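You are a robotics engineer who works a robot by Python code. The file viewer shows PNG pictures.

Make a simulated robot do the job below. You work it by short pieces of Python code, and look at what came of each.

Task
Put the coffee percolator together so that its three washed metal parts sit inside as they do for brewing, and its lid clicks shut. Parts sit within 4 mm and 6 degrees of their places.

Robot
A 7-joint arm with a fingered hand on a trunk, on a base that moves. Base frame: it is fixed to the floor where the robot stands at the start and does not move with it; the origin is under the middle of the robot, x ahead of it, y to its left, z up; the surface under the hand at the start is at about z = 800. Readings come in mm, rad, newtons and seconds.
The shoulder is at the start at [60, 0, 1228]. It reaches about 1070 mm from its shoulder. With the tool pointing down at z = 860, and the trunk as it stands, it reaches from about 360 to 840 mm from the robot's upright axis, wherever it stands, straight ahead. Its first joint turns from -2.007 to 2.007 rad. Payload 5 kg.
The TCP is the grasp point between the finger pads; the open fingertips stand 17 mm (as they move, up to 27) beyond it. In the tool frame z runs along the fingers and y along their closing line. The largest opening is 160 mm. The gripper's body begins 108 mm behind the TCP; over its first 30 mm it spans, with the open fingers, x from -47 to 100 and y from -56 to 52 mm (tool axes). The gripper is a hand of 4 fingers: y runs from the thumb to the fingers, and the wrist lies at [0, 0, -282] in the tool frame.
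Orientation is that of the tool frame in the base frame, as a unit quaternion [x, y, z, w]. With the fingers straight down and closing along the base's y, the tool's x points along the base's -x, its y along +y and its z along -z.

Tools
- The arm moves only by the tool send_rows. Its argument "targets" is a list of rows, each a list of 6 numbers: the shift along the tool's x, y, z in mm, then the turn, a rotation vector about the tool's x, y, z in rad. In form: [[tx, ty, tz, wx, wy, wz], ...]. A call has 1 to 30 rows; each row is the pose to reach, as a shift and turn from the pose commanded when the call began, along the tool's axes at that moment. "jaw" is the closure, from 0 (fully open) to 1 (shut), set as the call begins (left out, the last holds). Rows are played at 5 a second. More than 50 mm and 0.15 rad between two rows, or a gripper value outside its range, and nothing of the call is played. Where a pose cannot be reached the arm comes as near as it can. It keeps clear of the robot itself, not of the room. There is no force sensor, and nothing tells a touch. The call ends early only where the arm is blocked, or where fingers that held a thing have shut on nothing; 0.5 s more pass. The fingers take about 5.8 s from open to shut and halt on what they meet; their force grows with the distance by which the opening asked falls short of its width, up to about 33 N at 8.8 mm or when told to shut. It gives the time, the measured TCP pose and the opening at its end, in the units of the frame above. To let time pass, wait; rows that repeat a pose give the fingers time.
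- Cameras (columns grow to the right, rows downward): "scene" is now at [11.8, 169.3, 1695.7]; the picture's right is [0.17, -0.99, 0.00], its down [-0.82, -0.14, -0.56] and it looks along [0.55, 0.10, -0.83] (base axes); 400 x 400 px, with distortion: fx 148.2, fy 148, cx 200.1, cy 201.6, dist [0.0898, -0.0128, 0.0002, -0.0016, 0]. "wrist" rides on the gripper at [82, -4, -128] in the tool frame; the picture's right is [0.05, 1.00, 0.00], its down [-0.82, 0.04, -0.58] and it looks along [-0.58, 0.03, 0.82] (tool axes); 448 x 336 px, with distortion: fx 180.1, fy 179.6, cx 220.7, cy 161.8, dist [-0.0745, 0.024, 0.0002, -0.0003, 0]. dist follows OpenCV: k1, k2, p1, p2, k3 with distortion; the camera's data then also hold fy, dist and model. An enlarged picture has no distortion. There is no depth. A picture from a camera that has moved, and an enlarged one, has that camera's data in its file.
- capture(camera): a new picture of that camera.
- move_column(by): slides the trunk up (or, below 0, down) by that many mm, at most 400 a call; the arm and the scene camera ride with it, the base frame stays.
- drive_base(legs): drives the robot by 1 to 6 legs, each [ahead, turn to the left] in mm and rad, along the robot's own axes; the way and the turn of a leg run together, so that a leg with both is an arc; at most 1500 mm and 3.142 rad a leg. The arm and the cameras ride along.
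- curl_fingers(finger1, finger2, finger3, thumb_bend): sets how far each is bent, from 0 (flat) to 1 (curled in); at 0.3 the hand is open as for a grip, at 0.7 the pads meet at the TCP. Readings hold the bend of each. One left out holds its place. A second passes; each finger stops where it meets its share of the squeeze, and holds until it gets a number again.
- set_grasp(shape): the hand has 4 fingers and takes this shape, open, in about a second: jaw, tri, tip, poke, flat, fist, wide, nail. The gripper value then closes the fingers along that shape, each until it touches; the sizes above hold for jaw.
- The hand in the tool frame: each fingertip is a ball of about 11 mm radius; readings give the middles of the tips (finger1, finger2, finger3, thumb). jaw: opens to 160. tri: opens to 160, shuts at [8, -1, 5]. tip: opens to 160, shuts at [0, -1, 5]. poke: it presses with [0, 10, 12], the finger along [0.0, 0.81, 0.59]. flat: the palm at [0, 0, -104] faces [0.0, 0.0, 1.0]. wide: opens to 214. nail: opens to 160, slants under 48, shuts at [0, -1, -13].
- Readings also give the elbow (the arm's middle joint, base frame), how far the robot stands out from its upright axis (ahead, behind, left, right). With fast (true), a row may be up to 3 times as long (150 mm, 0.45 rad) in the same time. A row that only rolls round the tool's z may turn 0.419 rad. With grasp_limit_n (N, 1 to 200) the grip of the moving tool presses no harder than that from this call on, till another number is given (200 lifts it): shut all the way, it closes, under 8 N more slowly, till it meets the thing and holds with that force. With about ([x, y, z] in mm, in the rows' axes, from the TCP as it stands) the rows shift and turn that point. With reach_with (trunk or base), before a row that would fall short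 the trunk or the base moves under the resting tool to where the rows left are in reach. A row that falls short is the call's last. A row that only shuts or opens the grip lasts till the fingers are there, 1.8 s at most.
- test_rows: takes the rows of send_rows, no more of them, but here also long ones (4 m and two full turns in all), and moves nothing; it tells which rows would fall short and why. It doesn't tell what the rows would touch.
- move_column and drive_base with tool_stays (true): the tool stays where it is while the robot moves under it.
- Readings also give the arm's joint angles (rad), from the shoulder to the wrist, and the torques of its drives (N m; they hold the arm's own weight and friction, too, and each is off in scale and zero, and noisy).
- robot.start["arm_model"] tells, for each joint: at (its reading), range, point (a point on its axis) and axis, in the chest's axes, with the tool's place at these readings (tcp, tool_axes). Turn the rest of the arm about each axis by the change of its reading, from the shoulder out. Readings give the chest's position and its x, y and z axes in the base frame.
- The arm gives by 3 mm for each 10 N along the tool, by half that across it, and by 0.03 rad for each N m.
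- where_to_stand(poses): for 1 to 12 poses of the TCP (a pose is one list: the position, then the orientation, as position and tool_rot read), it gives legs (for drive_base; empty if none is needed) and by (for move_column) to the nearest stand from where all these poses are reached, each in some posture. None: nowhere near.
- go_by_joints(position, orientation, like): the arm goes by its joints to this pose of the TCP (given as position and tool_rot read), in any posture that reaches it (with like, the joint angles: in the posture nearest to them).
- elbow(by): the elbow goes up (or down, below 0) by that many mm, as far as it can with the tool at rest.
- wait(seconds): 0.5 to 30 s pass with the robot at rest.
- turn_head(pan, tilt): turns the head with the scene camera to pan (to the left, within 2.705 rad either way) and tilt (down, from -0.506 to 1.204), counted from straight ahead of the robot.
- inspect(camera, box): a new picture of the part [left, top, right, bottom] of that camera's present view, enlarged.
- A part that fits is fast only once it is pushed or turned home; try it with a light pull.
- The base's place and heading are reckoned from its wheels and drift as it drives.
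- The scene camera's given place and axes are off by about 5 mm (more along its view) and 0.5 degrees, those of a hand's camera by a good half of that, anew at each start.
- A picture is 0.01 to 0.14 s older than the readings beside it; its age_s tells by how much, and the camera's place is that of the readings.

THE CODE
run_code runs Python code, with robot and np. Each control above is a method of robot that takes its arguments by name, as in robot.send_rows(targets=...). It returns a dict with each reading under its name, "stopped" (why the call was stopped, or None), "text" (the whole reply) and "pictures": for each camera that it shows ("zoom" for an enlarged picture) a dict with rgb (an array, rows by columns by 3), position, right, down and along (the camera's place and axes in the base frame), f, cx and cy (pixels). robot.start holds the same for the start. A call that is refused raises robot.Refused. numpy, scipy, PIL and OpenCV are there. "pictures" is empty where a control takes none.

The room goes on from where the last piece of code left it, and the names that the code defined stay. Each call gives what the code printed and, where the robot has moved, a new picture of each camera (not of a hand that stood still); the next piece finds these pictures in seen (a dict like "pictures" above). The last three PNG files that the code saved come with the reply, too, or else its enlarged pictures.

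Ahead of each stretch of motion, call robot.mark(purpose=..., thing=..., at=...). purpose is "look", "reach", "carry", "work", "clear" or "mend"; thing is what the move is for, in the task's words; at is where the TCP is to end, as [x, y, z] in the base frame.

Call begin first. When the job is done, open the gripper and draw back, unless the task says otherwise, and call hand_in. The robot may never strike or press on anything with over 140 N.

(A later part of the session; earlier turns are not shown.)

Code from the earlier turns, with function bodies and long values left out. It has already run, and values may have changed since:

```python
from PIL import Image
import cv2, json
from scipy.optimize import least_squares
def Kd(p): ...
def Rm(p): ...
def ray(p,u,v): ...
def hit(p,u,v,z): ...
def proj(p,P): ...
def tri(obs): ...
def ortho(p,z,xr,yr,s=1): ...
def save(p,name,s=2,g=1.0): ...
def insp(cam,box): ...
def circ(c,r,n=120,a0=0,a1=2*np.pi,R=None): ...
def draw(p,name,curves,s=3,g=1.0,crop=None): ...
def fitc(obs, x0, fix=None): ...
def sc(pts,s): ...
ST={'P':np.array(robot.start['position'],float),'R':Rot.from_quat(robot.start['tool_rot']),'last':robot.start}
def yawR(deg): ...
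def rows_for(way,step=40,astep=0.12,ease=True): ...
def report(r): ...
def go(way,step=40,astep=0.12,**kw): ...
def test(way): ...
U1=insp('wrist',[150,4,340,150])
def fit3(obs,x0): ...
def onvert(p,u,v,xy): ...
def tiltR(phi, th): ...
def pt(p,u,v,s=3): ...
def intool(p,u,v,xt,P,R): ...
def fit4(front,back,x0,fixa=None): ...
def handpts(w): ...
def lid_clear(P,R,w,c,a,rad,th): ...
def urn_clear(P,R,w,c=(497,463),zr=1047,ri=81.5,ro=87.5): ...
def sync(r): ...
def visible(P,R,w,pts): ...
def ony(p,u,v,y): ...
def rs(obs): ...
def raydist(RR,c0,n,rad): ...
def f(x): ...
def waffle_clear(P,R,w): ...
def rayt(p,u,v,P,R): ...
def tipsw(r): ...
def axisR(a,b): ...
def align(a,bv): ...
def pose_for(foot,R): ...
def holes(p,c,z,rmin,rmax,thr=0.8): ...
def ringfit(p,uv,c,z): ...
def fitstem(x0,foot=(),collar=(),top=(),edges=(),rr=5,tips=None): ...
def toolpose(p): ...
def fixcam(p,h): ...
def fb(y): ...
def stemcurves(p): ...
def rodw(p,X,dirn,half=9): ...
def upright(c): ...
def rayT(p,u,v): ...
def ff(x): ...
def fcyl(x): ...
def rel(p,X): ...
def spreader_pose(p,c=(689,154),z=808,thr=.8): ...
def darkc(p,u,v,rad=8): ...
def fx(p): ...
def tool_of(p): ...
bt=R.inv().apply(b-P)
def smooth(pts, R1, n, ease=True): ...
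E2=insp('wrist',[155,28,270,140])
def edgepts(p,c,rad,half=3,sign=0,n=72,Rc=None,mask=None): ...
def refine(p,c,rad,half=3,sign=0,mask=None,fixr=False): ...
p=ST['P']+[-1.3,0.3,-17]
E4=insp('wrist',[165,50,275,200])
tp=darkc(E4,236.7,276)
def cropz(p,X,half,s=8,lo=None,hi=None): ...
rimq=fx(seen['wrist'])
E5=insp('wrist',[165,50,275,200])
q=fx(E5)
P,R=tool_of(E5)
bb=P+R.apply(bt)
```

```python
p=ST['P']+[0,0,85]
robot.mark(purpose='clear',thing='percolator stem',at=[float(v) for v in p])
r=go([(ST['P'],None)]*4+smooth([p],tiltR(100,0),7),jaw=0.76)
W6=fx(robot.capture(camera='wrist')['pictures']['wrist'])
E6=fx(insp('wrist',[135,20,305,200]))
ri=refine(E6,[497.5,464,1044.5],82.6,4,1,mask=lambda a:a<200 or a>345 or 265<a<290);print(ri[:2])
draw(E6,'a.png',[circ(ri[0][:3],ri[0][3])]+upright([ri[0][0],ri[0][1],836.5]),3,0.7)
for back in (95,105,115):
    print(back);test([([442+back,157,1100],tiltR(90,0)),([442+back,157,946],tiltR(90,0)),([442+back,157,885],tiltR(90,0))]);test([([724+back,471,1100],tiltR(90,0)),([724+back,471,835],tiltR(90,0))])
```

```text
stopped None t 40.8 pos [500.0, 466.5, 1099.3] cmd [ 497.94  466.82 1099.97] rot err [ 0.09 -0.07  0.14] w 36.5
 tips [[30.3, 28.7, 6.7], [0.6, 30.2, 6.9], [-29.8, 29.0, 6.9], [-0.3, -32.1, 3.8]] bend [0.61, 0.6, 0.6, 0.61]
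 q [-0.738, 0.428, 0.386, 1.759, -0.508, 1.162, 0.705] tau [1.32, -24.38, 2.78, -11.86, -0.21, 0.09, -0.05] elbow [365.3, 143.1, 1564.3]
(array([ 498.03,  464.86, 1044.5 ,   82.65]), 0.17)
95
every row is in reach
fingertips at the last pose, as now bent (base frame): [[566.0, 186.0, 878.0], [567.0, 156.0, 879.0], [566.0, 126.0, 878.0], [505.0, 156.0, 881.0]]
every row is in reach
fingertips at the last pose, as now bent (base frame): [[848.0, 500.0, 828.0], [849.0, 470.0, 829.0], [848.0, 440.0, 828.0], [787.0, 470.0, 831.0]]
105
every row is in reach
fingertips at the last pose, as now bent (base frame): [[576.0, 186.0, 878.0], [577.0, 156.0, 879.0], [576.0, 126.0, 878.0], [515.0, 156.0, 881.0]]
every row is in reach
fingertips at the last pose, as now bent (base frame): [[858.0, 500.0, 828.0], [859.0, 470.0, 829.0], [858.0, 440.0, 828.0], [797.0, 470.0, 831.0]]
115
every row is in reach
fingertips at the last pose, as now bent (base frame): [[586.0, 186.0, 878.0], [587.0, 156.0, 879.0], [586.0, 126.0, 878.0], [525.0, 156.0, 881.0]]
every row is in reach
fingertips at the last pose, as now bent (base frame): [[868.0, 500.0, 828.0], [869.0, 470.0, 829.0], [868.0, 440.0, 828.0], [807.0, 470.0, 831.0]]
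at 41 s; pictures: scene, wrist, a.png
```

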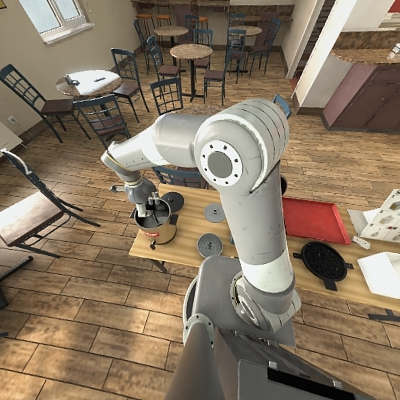

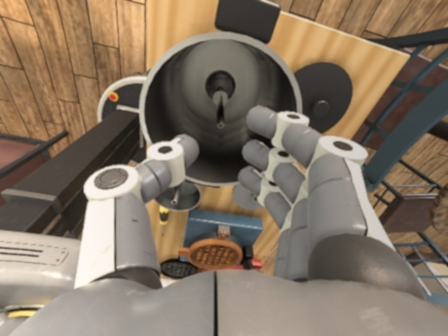

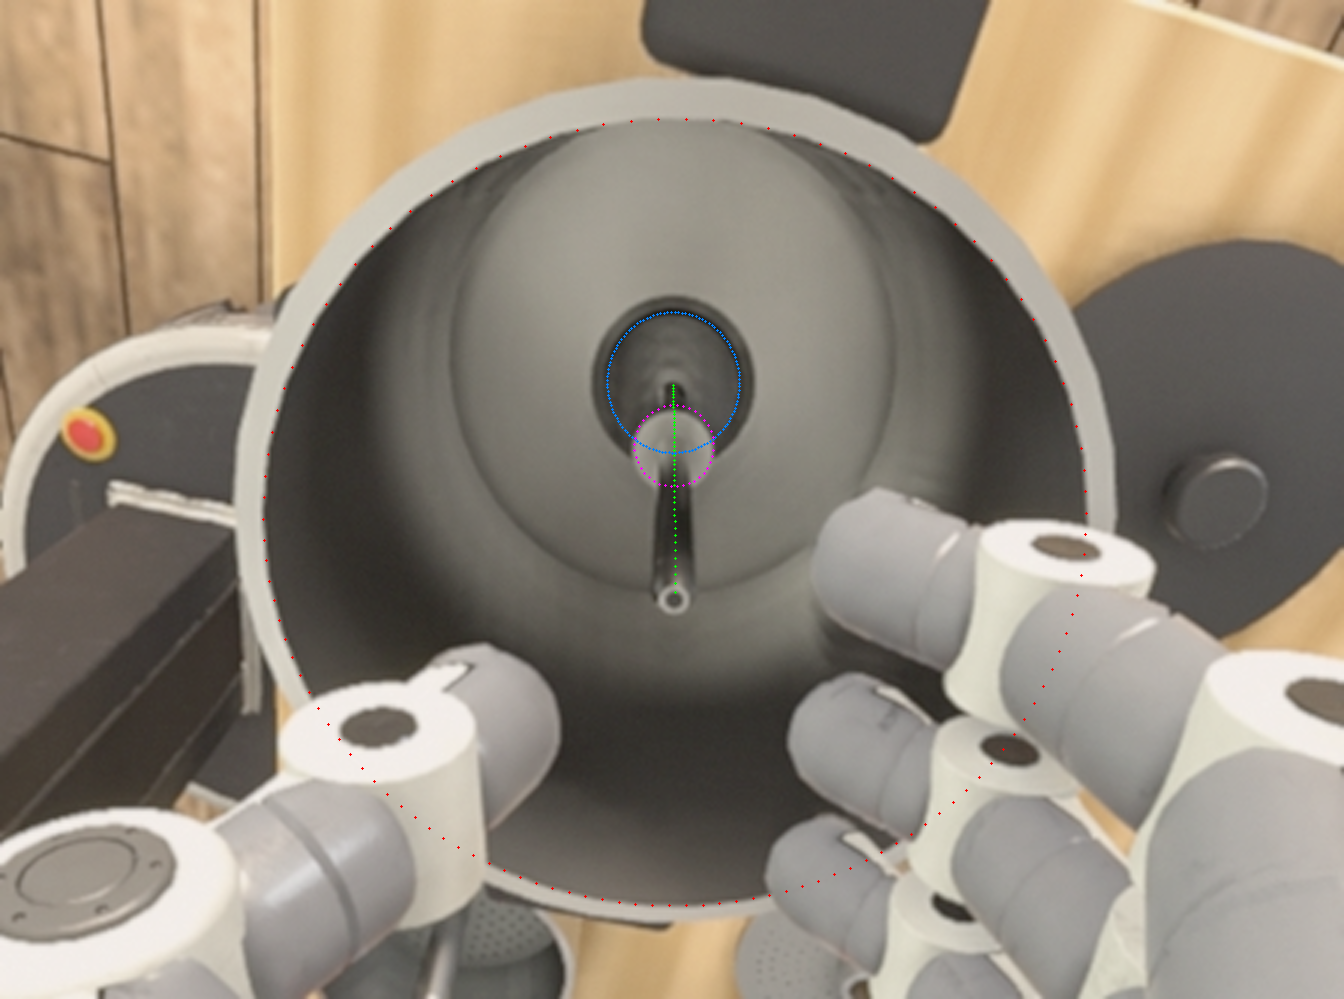

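```python
S6=insp('scene',[122,182,188,248])
rs6=refine(S6,[498,464,1044.5],82.6,8,1);print(rs6[:2])
draw(S6,'a.png',[circ(rs6[0][:3],rs6[0][3])],3,0.7)
for z in (1036.5,1038,1040): print(z,hit(*pt(E6,674,599),z)[:2]-ri[0][:2])
for z in (926.5,928,930): print(z,refine(E6,[498,463.5,z],12.2,2,-1,mask=lambda a:not(255<a<305 or 80<a<120))[0]-np.r_[ri[0][:2],0,0])
print(refine(E6,[498,464.5,854],30.4,2,1,mask=lambda a:not(235<a<325))[0]-np.r_[ri[0][:2],0,0])
E7=fx(insp('wrist',[185,62,257,132]));save(E7,'b.png',3,0.5)
```

```text
(array([ 506.3 ,  467.38, 1044.5 ,   82.29]), 0.14)
1036.5 [ 0.15 -1.71]
1038 [-0.   -1.07]
1040 [-0.21 -0.21]
926.5 [  0.05  -1.78 926.5   12.37]
928 [ -0.05  -1.38 928.    12.31]
930 [ -0.17  -0.83 930.    12.22]
[ -0.61   1.49 854.    30.21]
at 41 s; pictures: a.png, b.png
```

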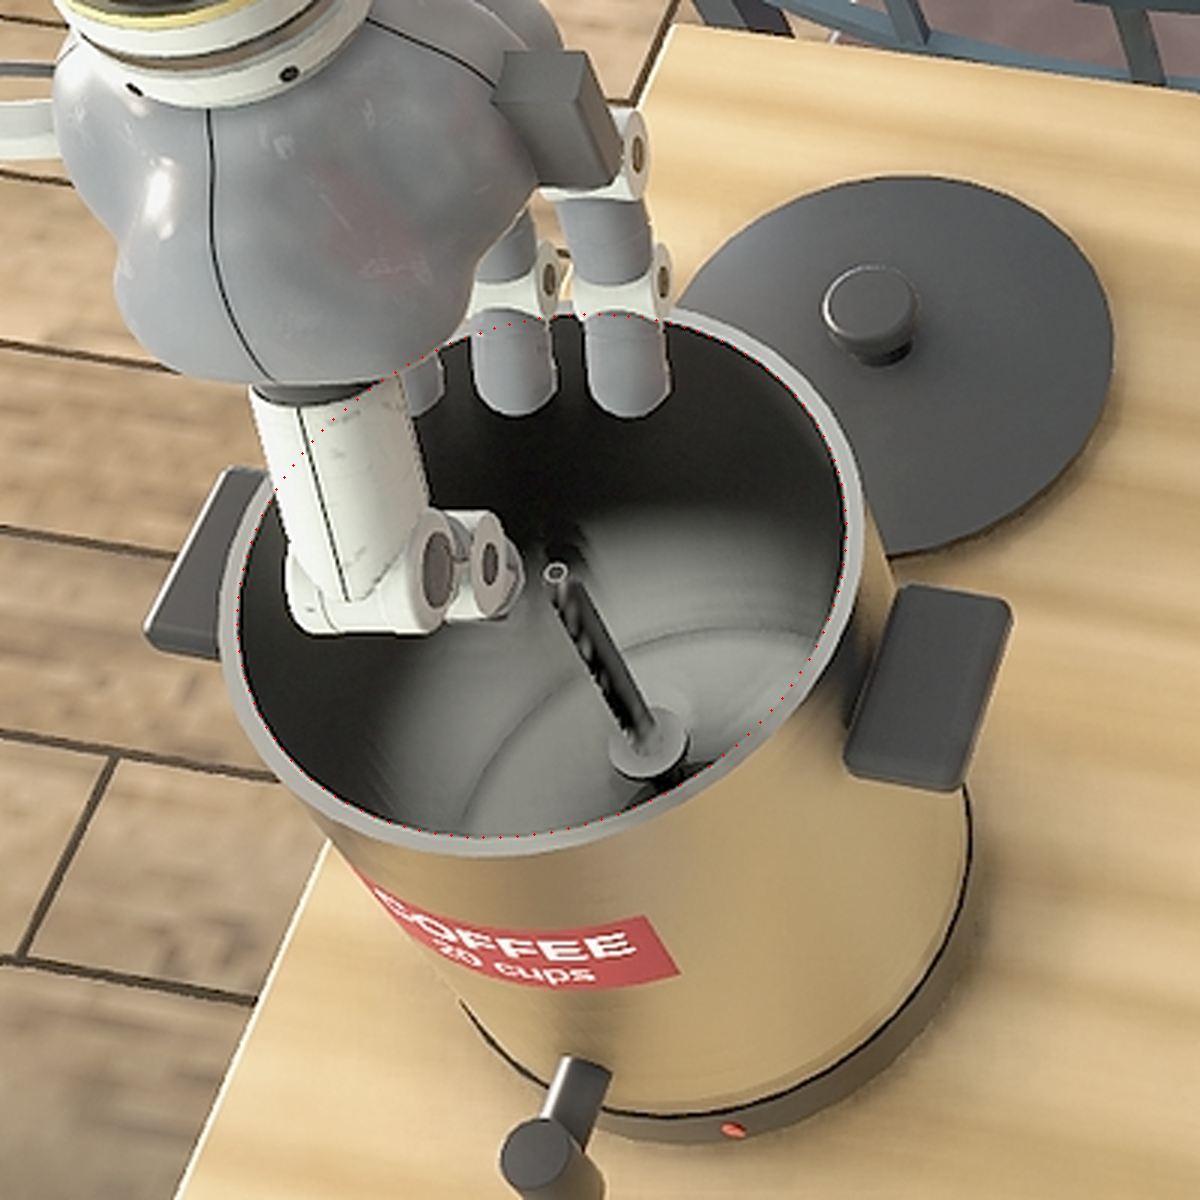

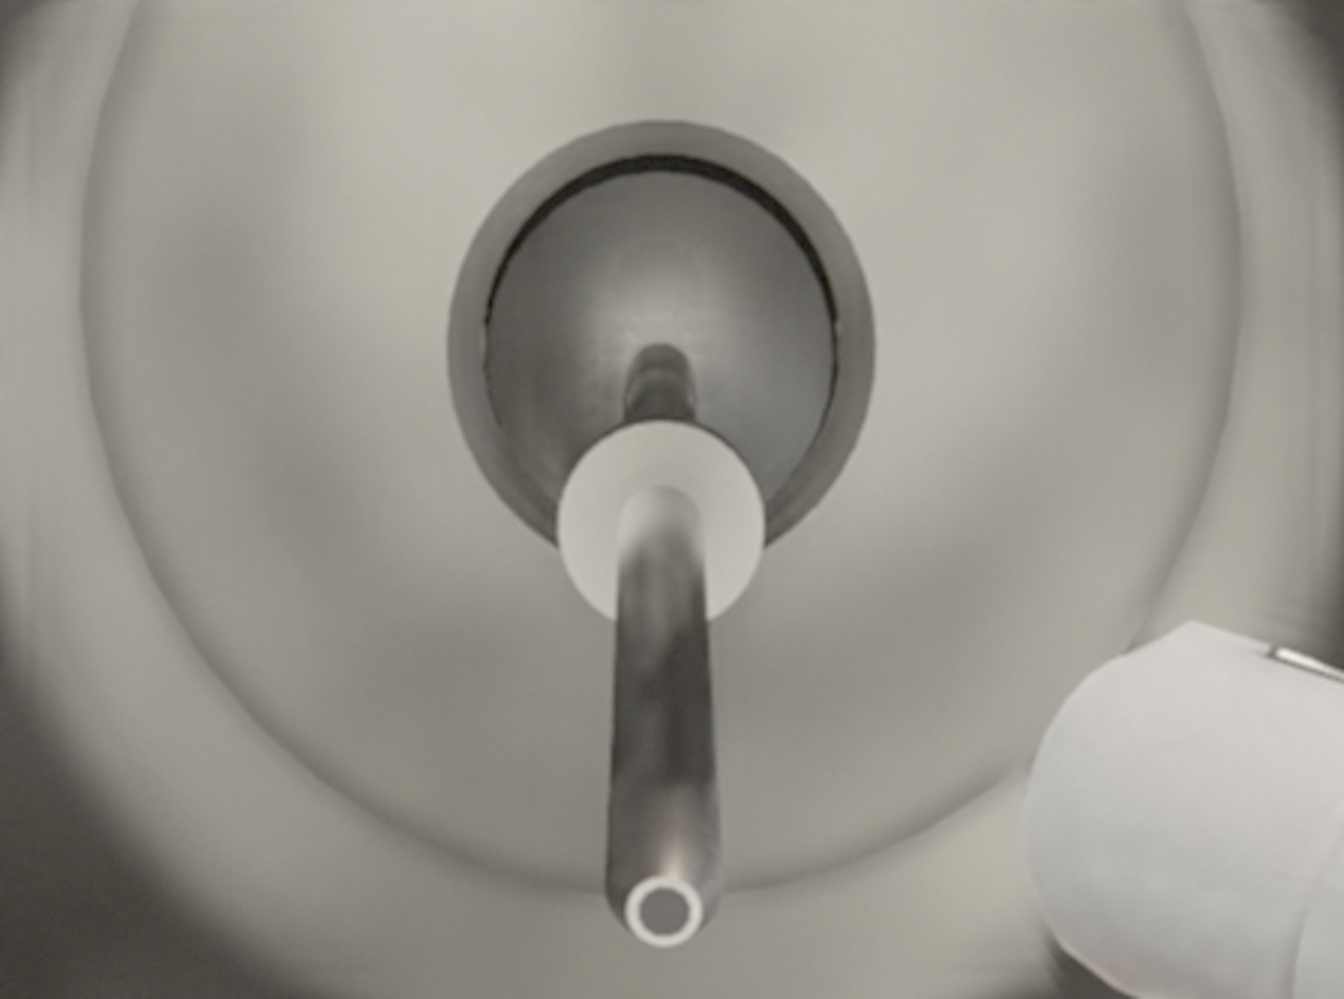

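```python
S6c=dict(S6);S6c['position']=np.array(S6['position'])-np.r_[rs6[0][:2]-ri[0][:2],0]
tip,e=tri([pt(S6c,555,573),pt(E7,664,910)]);TIPREL=tip-ri[0][:3];print('tip rel. rim',TIPREL,e)
robot.mark(purpose='reach',thing='percolator basket',at=[442,158,888])
c0=np.array(ST['last']['chest position'])
r=robot.drive_base(legs=[[-108,0]]);print(r['text'])
ST['P']=ST['P']+np.r_[(np.array(r['chest position'])-[170.9,0.5,0])[:2],0];ST['last']=r;print(ST['P'])
Wd=fx(insp('wrist',[200,20,400,200]));print(tool_of(robot.capture(camera='wrist')['pictures']['wrist'])[0])
ri2=refine(Wd,[497.5,464,1044.5],82.6,5,1,mask=lambda a:20<a<230);print(ri2[:2])
draw(Wd,'a.png',[circ(ri2[0][:3],ri2[0][3]),[ri2[0][:3]+TIPREL]],3,0.7)
```

```text
tip rel. rim [-0.02 -1.24 -6.84] [0.21596222754789648, 0.2159622275478121]
t: 42.5
position: [390.6, 466.9, 1098.8]
tool_rot: [0.642, 0.767, 0.0, 0.001]
gripper_width: 36.5
shape: jaw
bend: [0.61, 0.6, 0.6, 0.61]
fingertips: [[30.3, 28.7, 6.7], [0.6, 30.2, 6.9], [-29.8, 29.0, 6.9], [-0.3, -32.1, 3.8]]
joint angles: [-0.74, 0.428, 0.386, 1.759, -0.508, 1.162, 0.705]
joint torques: [1.58, -23.81, 2.66, -11.64, -0.14, 0.11, -0.02]
elbow: [259.2, 145.2, 1564.6]
trunk travel left (down, up): [-836.0, 154.0]
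robot x, y, heading: [62.8, 2.1, 0.005]
stands out: [412.0, 302.0, 571.0, 345.0]
chest position: [63.5, 1.7, 1226.5]
chest axes: [[1.0, 0.001, -0.0003], [-0.001, 1.0, -0.0003], [0.0003, 0.0003, 1.0]]
head pan, tilt: [0.173, 0.979]
[ 390.54  468.02 1099.97]
[ 388.26  464.54 1097.49]
(array([ 496.5 ,  464.19, 1044.5 ,   82.32]), 0.18)
at 42 s; pictures: scene, wrist, a.png
```

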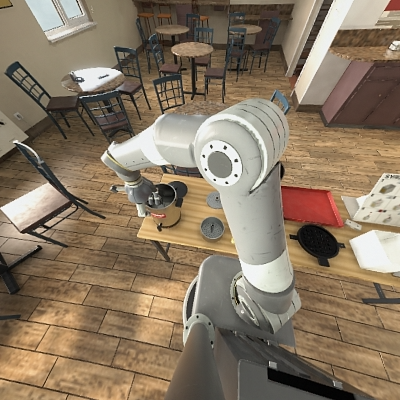

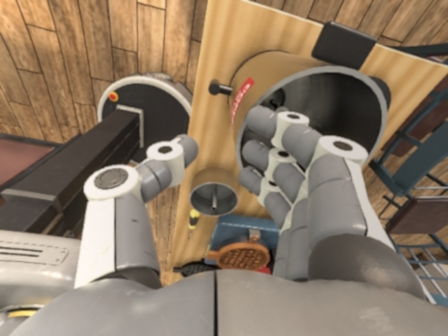

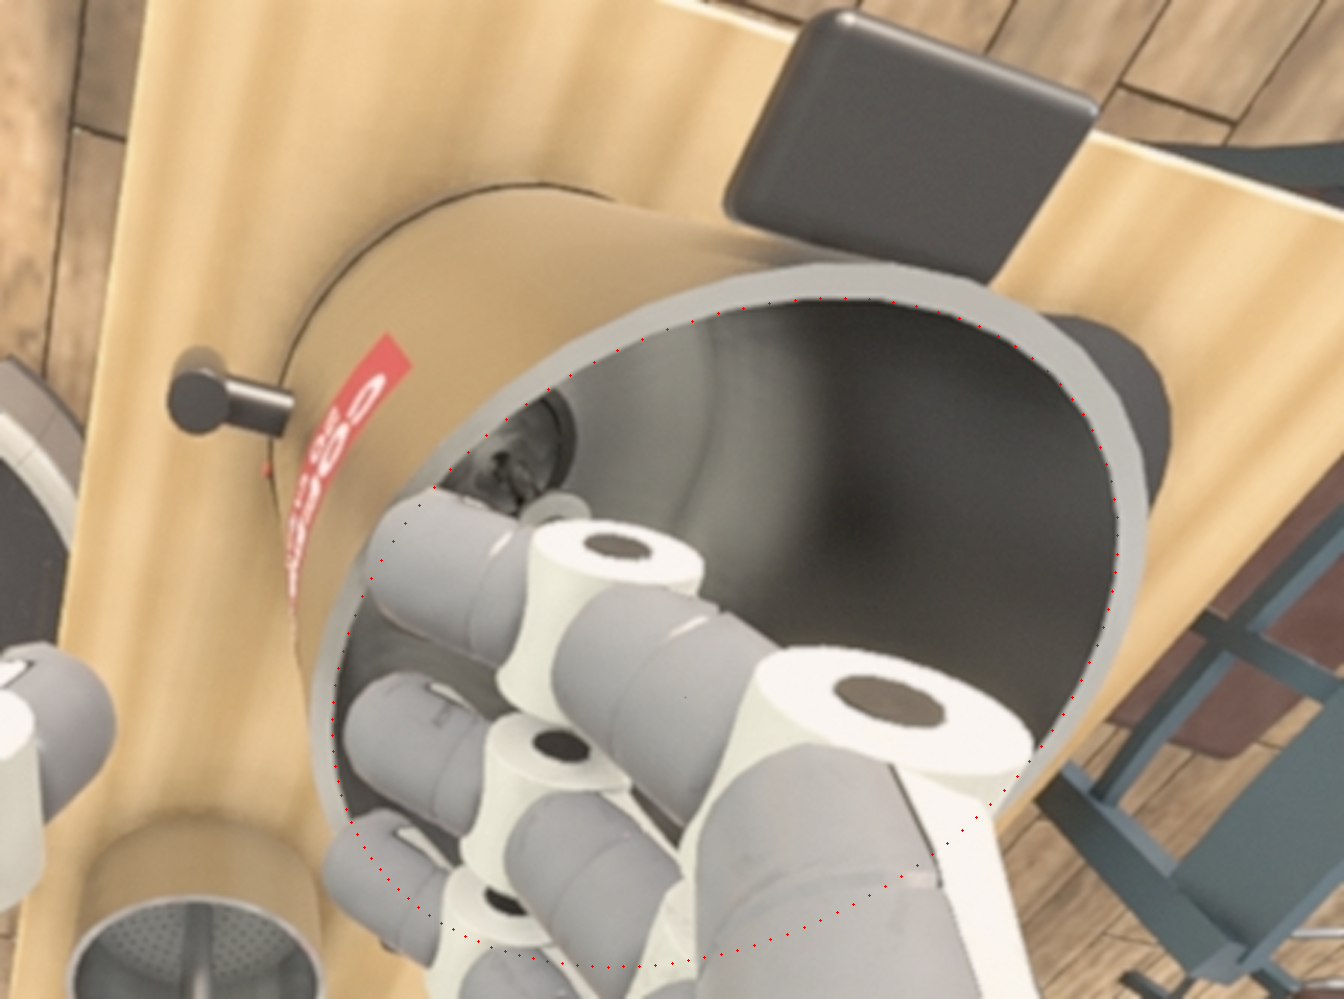

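```python
def levelR(phi,k):
    R0=tiltR(phi,0);return align(R0.apply([0,k,-1]),[0,0,1])*R0
RB=levelR(75,0.072);OFF=np.array([1.8,2.2,1.2]);PINB=np.array([0.6,-0.2,5.2])
G=np.array([441.3,158.5,882])-RB.apply(PINB)+OFF
way=smooth([[400,250,1120],G+[0,0,190],G+[0,0,26]],RB,15)
print(robot.test_rows(targets=rows_for(way)[0])['text'])
r=go(way,jaw=0.78)
K4=fx(insp('wrist',[120,10,320,200]))
br=refine(K4,[441.3,158.5,870],72,4,0,mask=lambda a:a<170 or a>350);print(br[:2])
draw(K4,'a.png',[circ(br[0][:3],br[0][3]),circ([br[0][0],br[0][1],897],8,30)],3,0.8)
K5=fx(insp('wrist',[183,115,258,171]));save(K5,'b.png',3,.8)
```

```text
every row is in reach
fingertips at the last pose, as now bent (base frame): [[480.0, 179.0, 909.0], [474.0, 150.0, 910.0], [465.0, 121.0, 909.0], [414.0, 166.0, 908.0]]
stopped None t 45.9 pos [445.5, 157.5, 912.4] cmd [442.78 160.17 914.4 ] rot err [-0.22 -0.19 -0.05] w 34.7
 tips [[29.3, 27.7, 6.9], [-0.2, 28.2, 6.1], [-29.9, 28.1, 6.2], [0.0, -30.8, 4.5]] bend [0.61, 0.61, 0.61, 0.61]
 q [-0.483, 0.431, 0.012, 2.435, -0.335, 0.267, 0.949] tau [1.01, -19.51, 0.35, -5.34, -0.33, -0.22, 0.01] elbow [298.1, 92.4, 1560.9]
(array([442.26, 158.93, 870.  ,  70.93]), 0.09)
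at 46 s; pictures: scene, wrist, a.png, b.png
```

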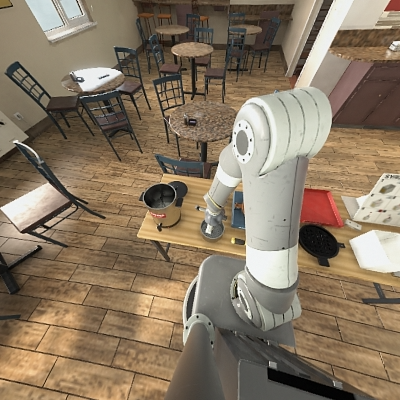

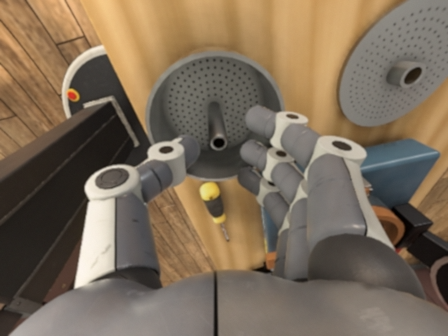

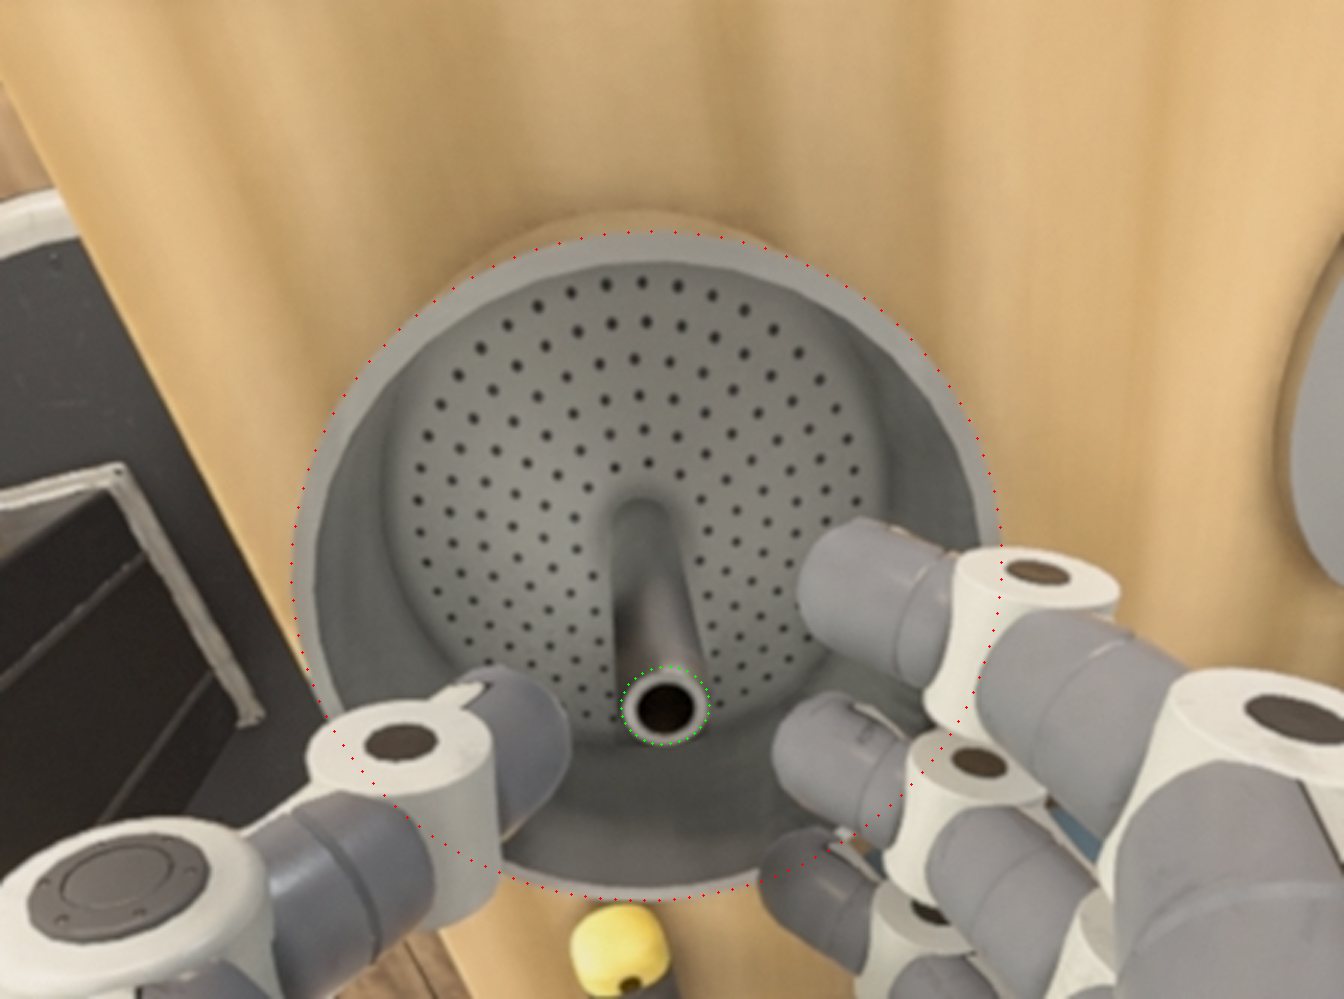

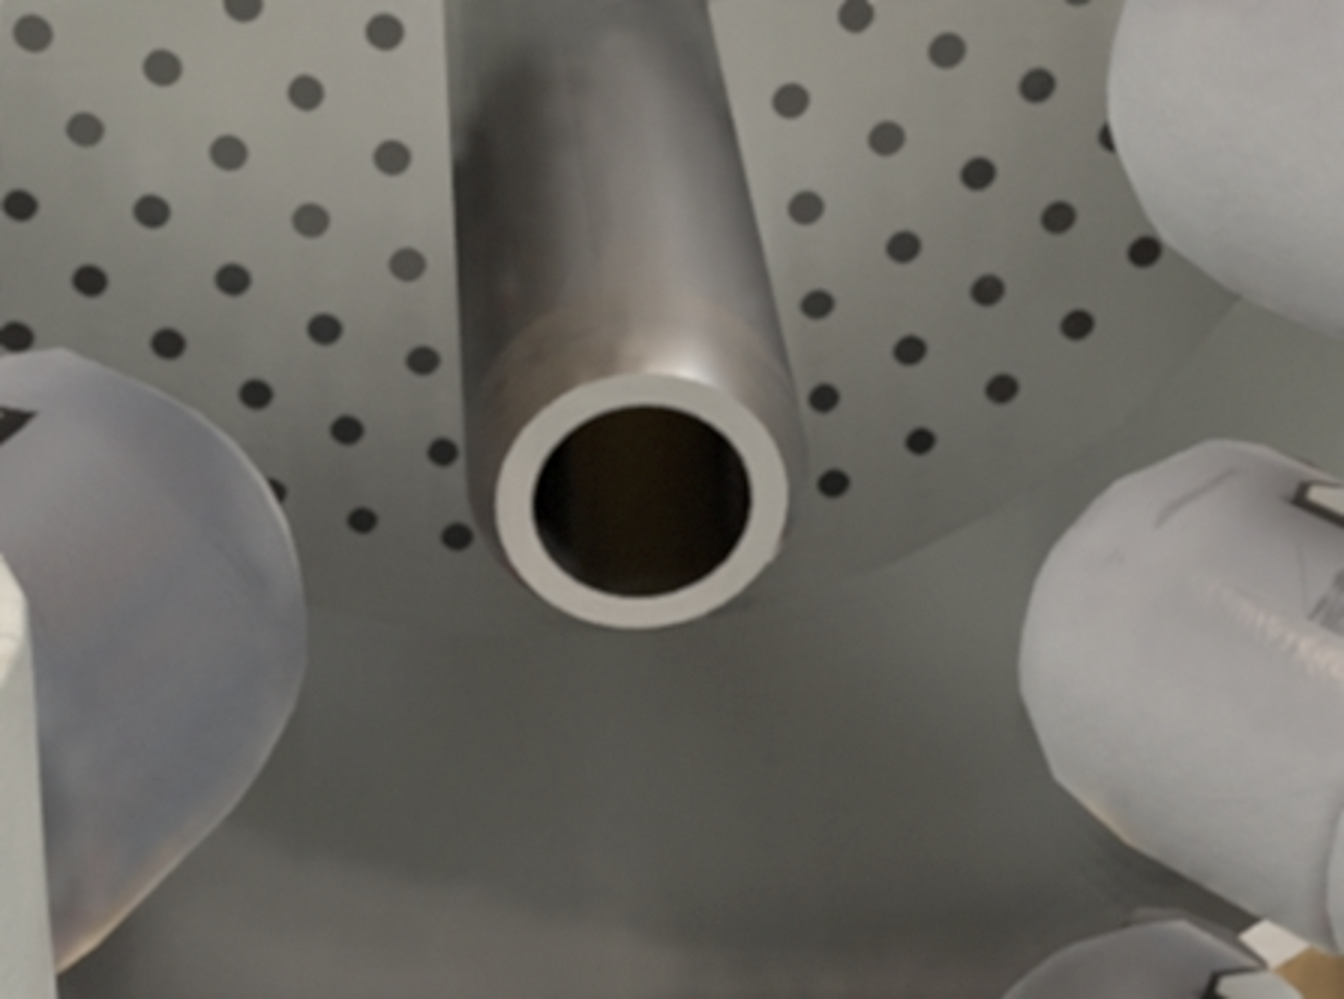

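```python
K6=fx(insp('wrist',[140,42,296,182]))
H=holes(K6,(442.2,158.9),803,12,62);x,e,nn=ringfit(K6,H,(442.2,158.9),803);print(x,e,nn)
zc=K6['position'][2];zf=zc-(zc-803)*8/x[3];x,e,nn=ringfit(K6,H,(442.2,158.9),zf);print('floor z',zf,x,e)
bc=x[:2].copy();X=np.array([hit(K6,u,v,zf) for u,v in H])[:,:2]-bc;rho=np.linalg.norm(X,axis=1);an=np.degrees(np.arctan2(X[:,1],X[:,0]))%360
print(np.unique(np.round(rho),return_counts=True))
for z in (868,870,872): print(z,refine(K6,[*bc,z],71,2,0,mask=lambda a:5<a<170 or 245<a<270)[0]-np.r_[bc,0,0],refine(K6,[*bc,z],67,2,1,mask=lambda a:5<a<170 or 245<a<270)[0]-np.r_[bc,0,0])
for z in (895,897,899): print(z,refine(K5,[*bc,z],5.6,1.5,1)[0]-np.r_[bc,0,0])
print('tube od',np.linalg.norm(onvert(*pt(K5,462,300),bc)-onvert(*pt(K5,778,300),bc)))
print('rel',rel(insp('wrist',[140,42,296,182]),[*bc,882+26]))
```

```text
[442.21 158.51   1.99   7.94] 0.03200385426857544 152
floor z 801.2870582859443 [442.15 157.92   2.     8.  ] 0.032263007640402463
(array([18., 23., 26., 33., 34., 41., 42., 49., 50., 53., 55., 57., 58.,
       60.]), array([11,  2, 16,  1, 22,  1, 28,  1, 31,  1,  2,  2, 33,  1]))
868 [  0.07  -0.06 868.    71.82] [  0.02  -0.11 868.    67.78]
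870 [  0.17   0.9  870.    70.99] [  0.12   0.86 870.    66.98]
872 [  0.26   1.86 872.    70.14] [  0.2    1.81 872.    66.16]
895 [  0.04  -0.88 895.     5.72]
897 [  0.15   0.27 897.     5.64]
899 [  0.26   1.42 899.     5.56]
tube od 18.62739479705844
rel [ 1.98 -0.52  2.39]
at 46 s; pictures: 139_zoom.png, 140_zoom.png
```

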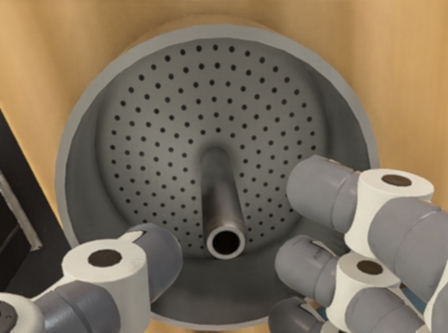

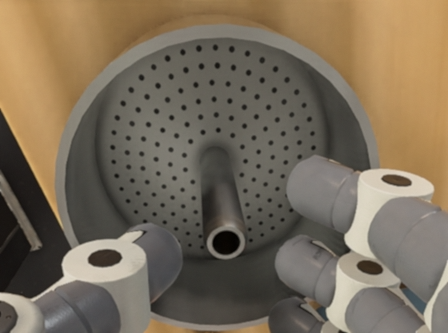

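```python
BK=dict(rim=66.8,ro=71.78,ri=67.73,top=95.2,bore=5.66)
def basket_pose(c0,d0=(0,0,1),name=None,box=(130,35,306,205)):
    # c0: guess for the centre of the floor's upper face; returns it and the axis, in this picture's frame
    p0=insp('wrist',box);p=fx(p0);o=p['position'];c=np.array(c0,float);d=np.array(d0,float)
    Pt,Rt=tool_of(p0);ph=np.degrees(np.arctan2(*Rt.apply([1,0,0])[1::-1]))
    for half in (5,2,1.5):
        Rc=align([0,0,1],d).as_matrix()
        m=lambda a:-60<(a-ph+180)%360-180<85
        E=[(edgepts(p,c+d*BK['rim'],BK['ri'],min(half,3),1,Rc=Rc,mask=m),BK['rim'],BK['ri'],1),(edgepts(p,c+d*BK['top'],BK['bore'],min(half,3.5),1,36,Rc=Rc),BK['top'],BK['bore'],1.5)]
        H=holes(p,c,c[2],14,61);Wh=np.array([ray(p,*h) for h in H]);E=[(np.array([ray(p,*h) for h in e]),s,rad,w) for e,s,rad,w in E]
        def rad(W,c0,d): return np.linalg.norm(o+W*(((c0-o)@d)/(W@d))[:,None]-c0,axis=1)
        def f(x):
            d=axisR(x[3],x[4]).apply([0,0,1]);rh=rad(Wh,x[:3],d)
            return np.concatenate([2*((rh-2+4)%8-4)]+[w*(rad(W,x[:3]+d*s,d)-r_) for W,s,r_,w in E])
        s=least_squares(f,np.r_[c,align([0,0,1],d).as_rotvec()[:2]],x_scale=[1,1,1,.01,.01],loss='cauchy',f_scale=half/5)
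        c,d=s.x[:3],axisR(*s.x[3:]).apply([0,0,1])
    Rc=align([0,0,1],d).as_matrix()
    if name: draw(p,name,[circ(c+d*BK['rim'],BK['ri'],R=Rc),circ(c+d*BK['top'],BK['bore'],24,R=Rc),circ(c,42,R=Rc)],3,0.8)
    print('basket',c,'tilt',np.degrees(d[:2]),'res',round(np.median(abs(s.fun)),3),'in tool',Rt.inv().apply(c-Pt),Rt.inv().apply(d)*57.3,'at pinch',Rt.inv().apply(c+d*80-Pt))
    return c,d,Pt,Rt
dl=RB.apply([1.4,-1.0,0]);dl[2]=-24.5
r=go(smooth([ST['P']+dl],RB,5),jaw=0.83)
c,d,Pt,Rt=basket_pose([442.1,158,802],name='a.png')
```

```text
stopped None t 47.2 pos [443.3, 159.1, 888.8] cmd [442.18 161.78 889.9 ] rot err [-0.22 -0.19  0.11] w 27.4
 tips [[30.7, 24.3, 6.5], [-0.2, 24.6, 5.5], [-30.6, 23.5, 6.0], [-0.1, -26.2, 3.8]] bend [0.63, 0.63, 0.63, 0.63]
 q [-0.52, 0.506, -0.023, 2.426, -0.326, 0.187, 0.991] tau [0.83, -20.39, -0.13, -4.64, -0.22, -0.18, 0.05] elbow [315.5, 108.5, 1545.1]
basket [442.58 158.91 802.54] tilt [ 0.08 -0.1 ] res 0.079 in tool [ 1.43 -6.05 84.62] [ -0.15   4.49 -57.12] at pinch [1.22 0.23 4.87]
at 47 s; pictures: scene, wrist, a.png
```

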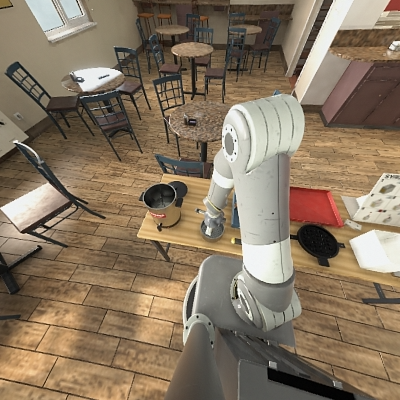

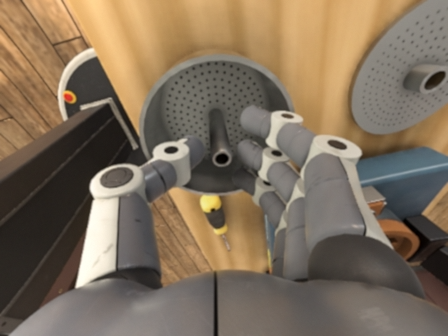

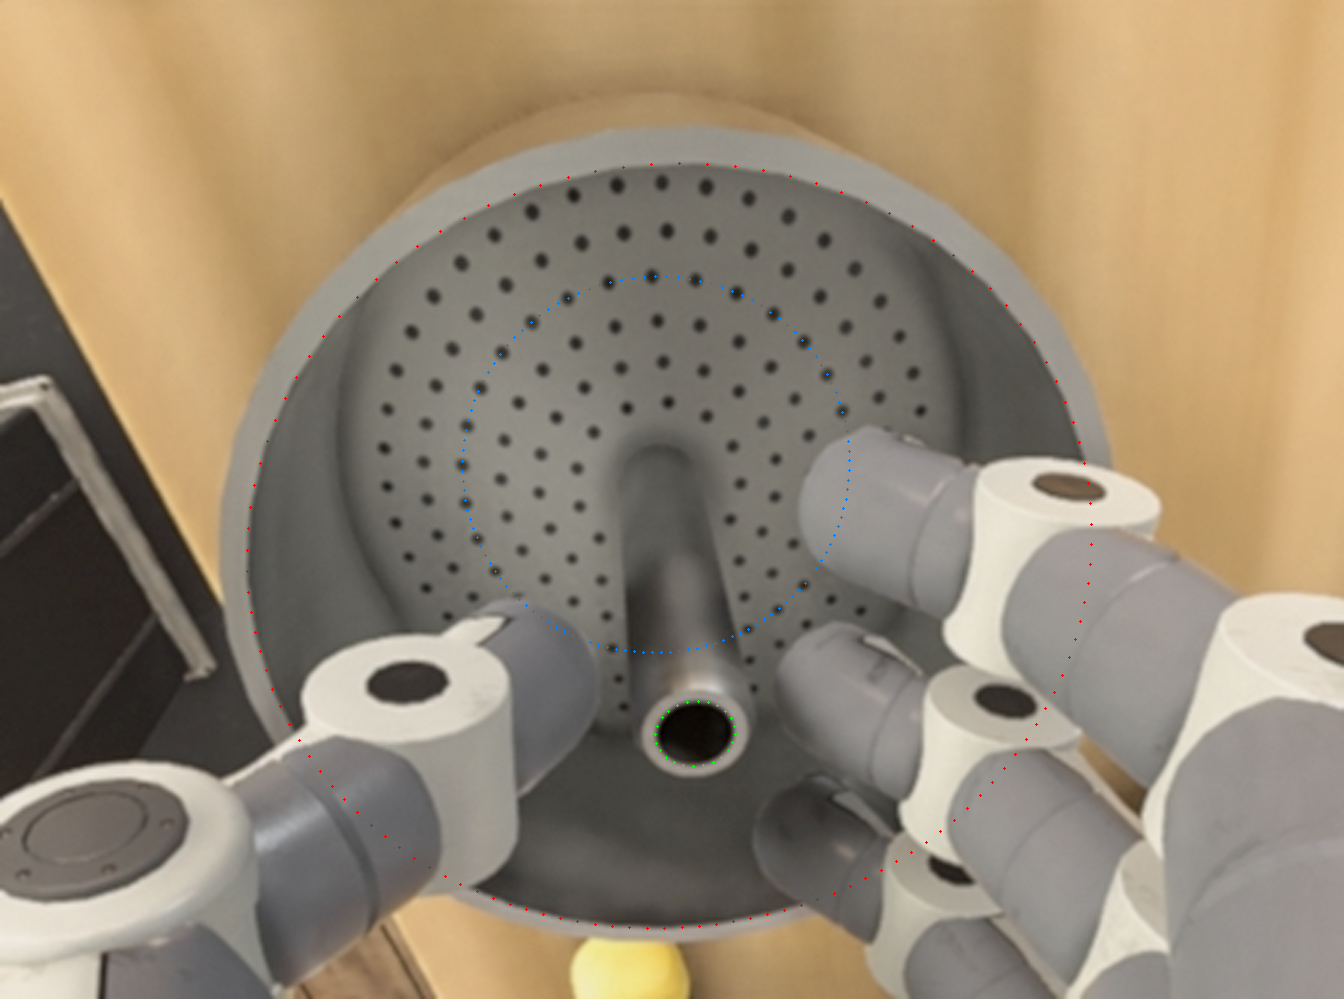

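```python
p=ST['P']+RB.apply([0.5,0,0])
r=go([(p,None)]*6,jaw=1.0,grasp_limit_n=7)
c,d,Pt,Rt=basket_pose(c,d)
if abs(Rt.inv().apply(c+d*80-Pt)[0])<2.5 and r['fingertips'][1][1]-r['fingertips'][3][1]>33:
    robot.mark(purpose='carry',thing='percolator basket',at=[499,466,1015])
    cT,dT=Rt.inv().apply(c-Pt),Rt.inv().apply(d)
    r=go(smooth([p+[0,0,30]],RB,5))
    Pt,Rt=tool_of(robot.capture(camera='wrist')['pictures']['wrist'])
    c,d,Pt,Rt=basket_pose(Pt+Rt.apply(cT),Rt.apply(dT),name='a.png')
```

```text
stopped None t 49.8 pos [443.3, 160.0, 888.5] cmd [442.31 162.26 889.9 ] rot err [-0.22 -0.19  0.11] w 8.5
 tips [[30.2, 7.8, 5.4], [-0.2, 19.3, 7.1], [-29.6, 5.6, 5.0], [-0.1, -17.6, 4.0]] bend [0.71, 0.66, 0.72, 0.67]
 q [-0.525, 0.508, -0.024, 2.426, -0.326, 0.187, 0.993] tau [1.19, -20.66, 0.45, -5.13, -0.24, -0.11, -0.02] elbow [316.1, 111.2, 1548.4]
basket [443.02 158.09 803.82] tilt [0.4  0.06] res 0.087 in tool [ 0.21 -4.61 84.15] [ -0.13   4.68 -57.11] at pinch [0.03 1.92 4.41]
stopped None t 51.1 pos [444.3, 159.9, 917.7] cmd [442.31 162.26 919.9 ] rot err [-0.22 -0.19  0.11] w 8.3
 tips [[30.2, 7.8, 5.4], [-0.2, 19.3, 7.1], [-29.6, 5.6, 5.0], [-0.1, -17.6, 4.0]] bend [0.71, 0.66, 0.72, 0.67]
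 q [-0.49, 0.415, 0.014, 2.436, -0.328, 0.283, 0.942] tau [1.68, -18.91, 0.94, -6.1, -0.17, 0.05, -0.06] elbow [291.8, 91.8, 1570.3]
basket [440.94 158.49 833.94] tilt [ 1.11 -0.48] res 0.093 in tool [ 0.57 -5.88 84.11] [ -0.37   5.62 -57.02] at pinch [0.06 1.96 4.5 ]
at 51 s; pictures: scene, wrist, a.png
```

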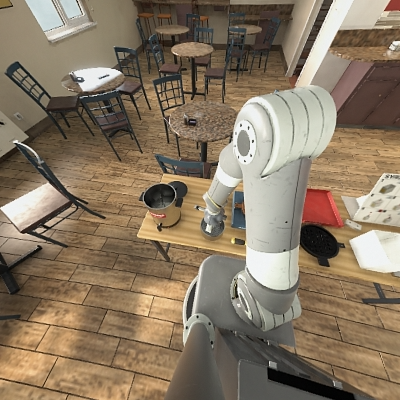

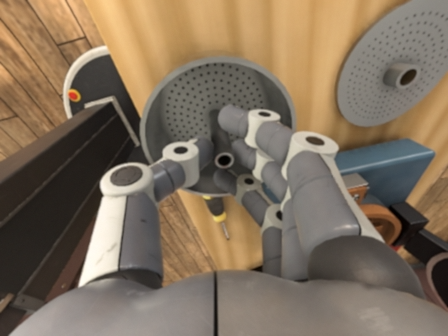

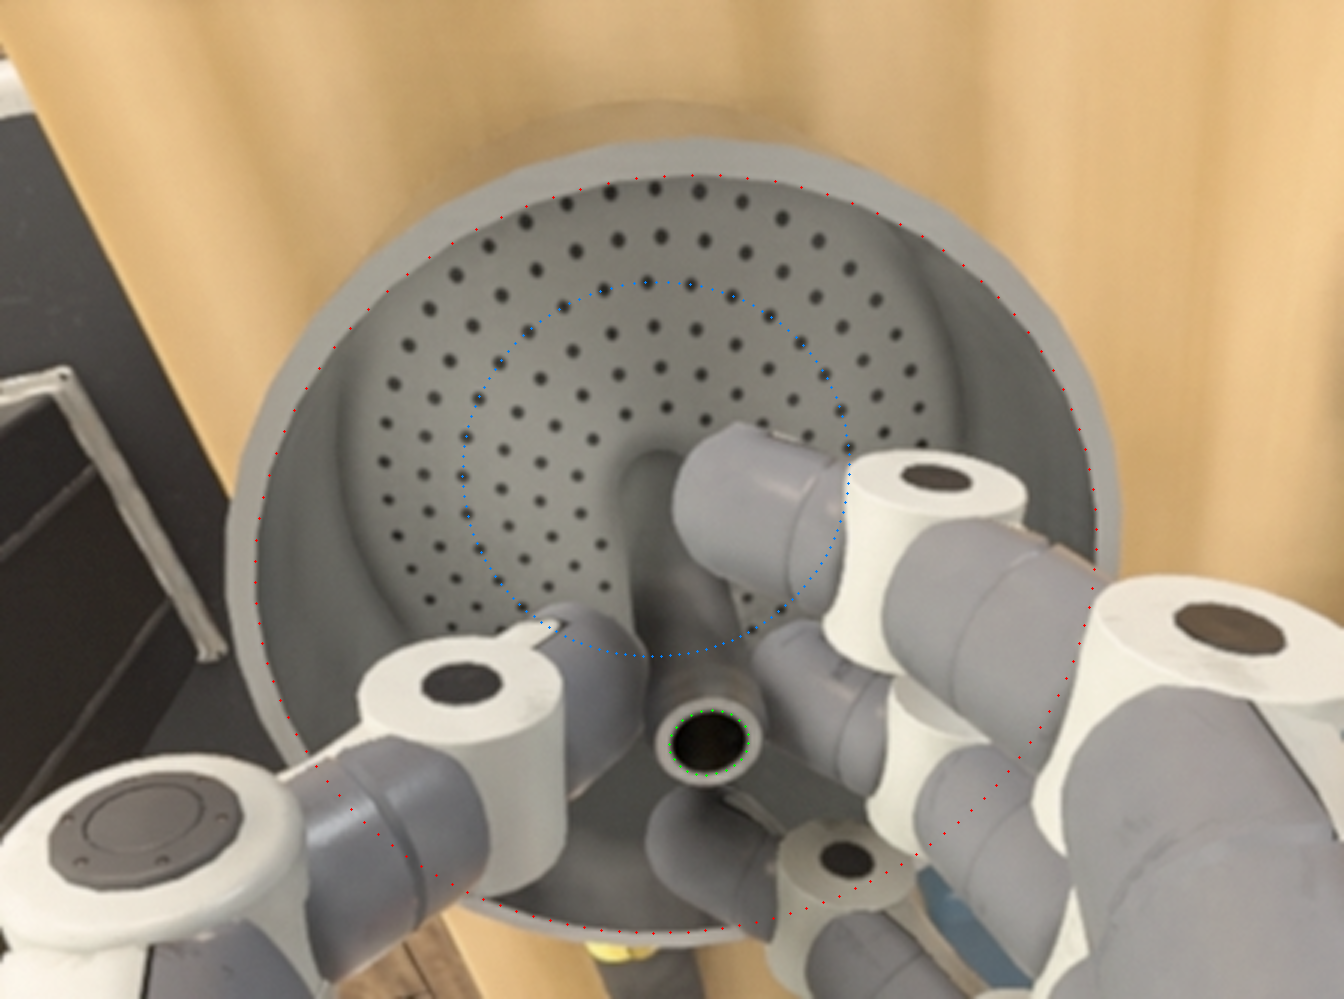

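```python
cT,dT=Rt.inv().apply(c-Pt),Rt.inv().apply(d)
R0=tiltR(100,0);RV=align(R0.apply(dT),[0,0,1])*R0
OFF=np.array([1.8,2.7,1.5]);URN=np.array([497.2,464.4])
pe=np.r_[URN+TIPREL[:2],1062]-RV.apply(cT)+OFF
way=smooth([[450,165,1130],[460,220,1230],[495,420,1185],pe],RV,18)
for w in way:
    q=w[0]+w[1].apply(cT);print(np.round(q),round(np.hypot(*(q[:2]-URN))),end=' | ')
t=robot.test_rows(targets=rows_for(way)[0])['text'];print(t)
assert t.startswith('every')
assert all((w[0]+w[1].apply(cT))[2]>1058 or np.hypot(*((w[0]+w[1].apply(cT))[:2]-URN))>225 for w in way)
r=go(way)
def now():
    return tool_of(robot.capture(camera='wrist')['pictures']['wrist'])
Pt,Rt=now()
c,d,Pt,Rt=basket_pose(Pt+Rt.apply(cT),Rt.apply(dT))
F1=fx(insp('wrist',[120,10,320,160]))
ri=refine(F1,[*URN,1044.5],82.6,4,1,mask=lambda a:55<a<150);print(ri[:2])
draw(F1,'a.png',[circ(ri[0][:3],ri[0][3])],3,0.7)
S7=insp('scene',[126,155,192,221]);save(S7,'b.png',3,0.8)
```

```text
[443. 163. 840.] 306 | [443. 163. 853.] 306 | [444. 164. 875.] 305 | [446. 167. 906.] 302 | [448. 171. 941.] 297 | [450. 180. 976.] 289 | [ 454.  192. 1009.] 276 | [ 458.  210. 1039.] 258 | [ 462.  234. 1065.] 233 | [ 468.  264. 1083.] 203 | [ 474.  297. 1094.] 169 | [ 480.  332. 1098.] 134 | [ 486.  367. 1097.] 98 | [ 491.  401. 1091.] 63 | [ 495.  431. 1082.] 34 | [ 498.  451. 1073.] 13 | [ 499.  462. 1066.] 3 | [ 499.  466. 1064.] 2 | every row is in reach
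fingertips at the last pose, as now bent (base frame): [[499.0, 494.0, 1143.0], [516.0, 467.0, 1142.0], [507.0, 435.0, 1143.0], [480.0, 460.0, 1142.0]]
stopped None t 55.2 pos [497.3, 463.6, 1148.1] cmd [ 496.63  465.42 1147.78] rot err [ 0.13 -0.11 -0.  ] w 8.3
 tips [[30.2, 7.8, 5.4], [-0.2, 19.3, 7.1], [-29.6, 5.6, 5.0], [0.4, -18.2, 2.9]] bend [0.71, 0.66, 0.72, 0.67]
 q [-0.679, 0.461, 0.325, 1.567, -0.6, 1.272, 0.548] tau [1.75, -27.3, 2.98, -12.92, -0.31, -0.28, 0.0] elbow [273.5, 143.7, 1560.8]
basket [ 497.44  463.96 1061.89] tilt [ 0.57 -1.51] res 0.094 in tool [ 2.65 -6.38 84.15] [ -1.9    6.03 -56.95] at pinch [0.   2.04 4.64]
(array([ 498.98,  464.95, 1044.5 ,   82.31]), 0.09)
at 55 s; pictures: scene, wrist, a.png, b.png
```

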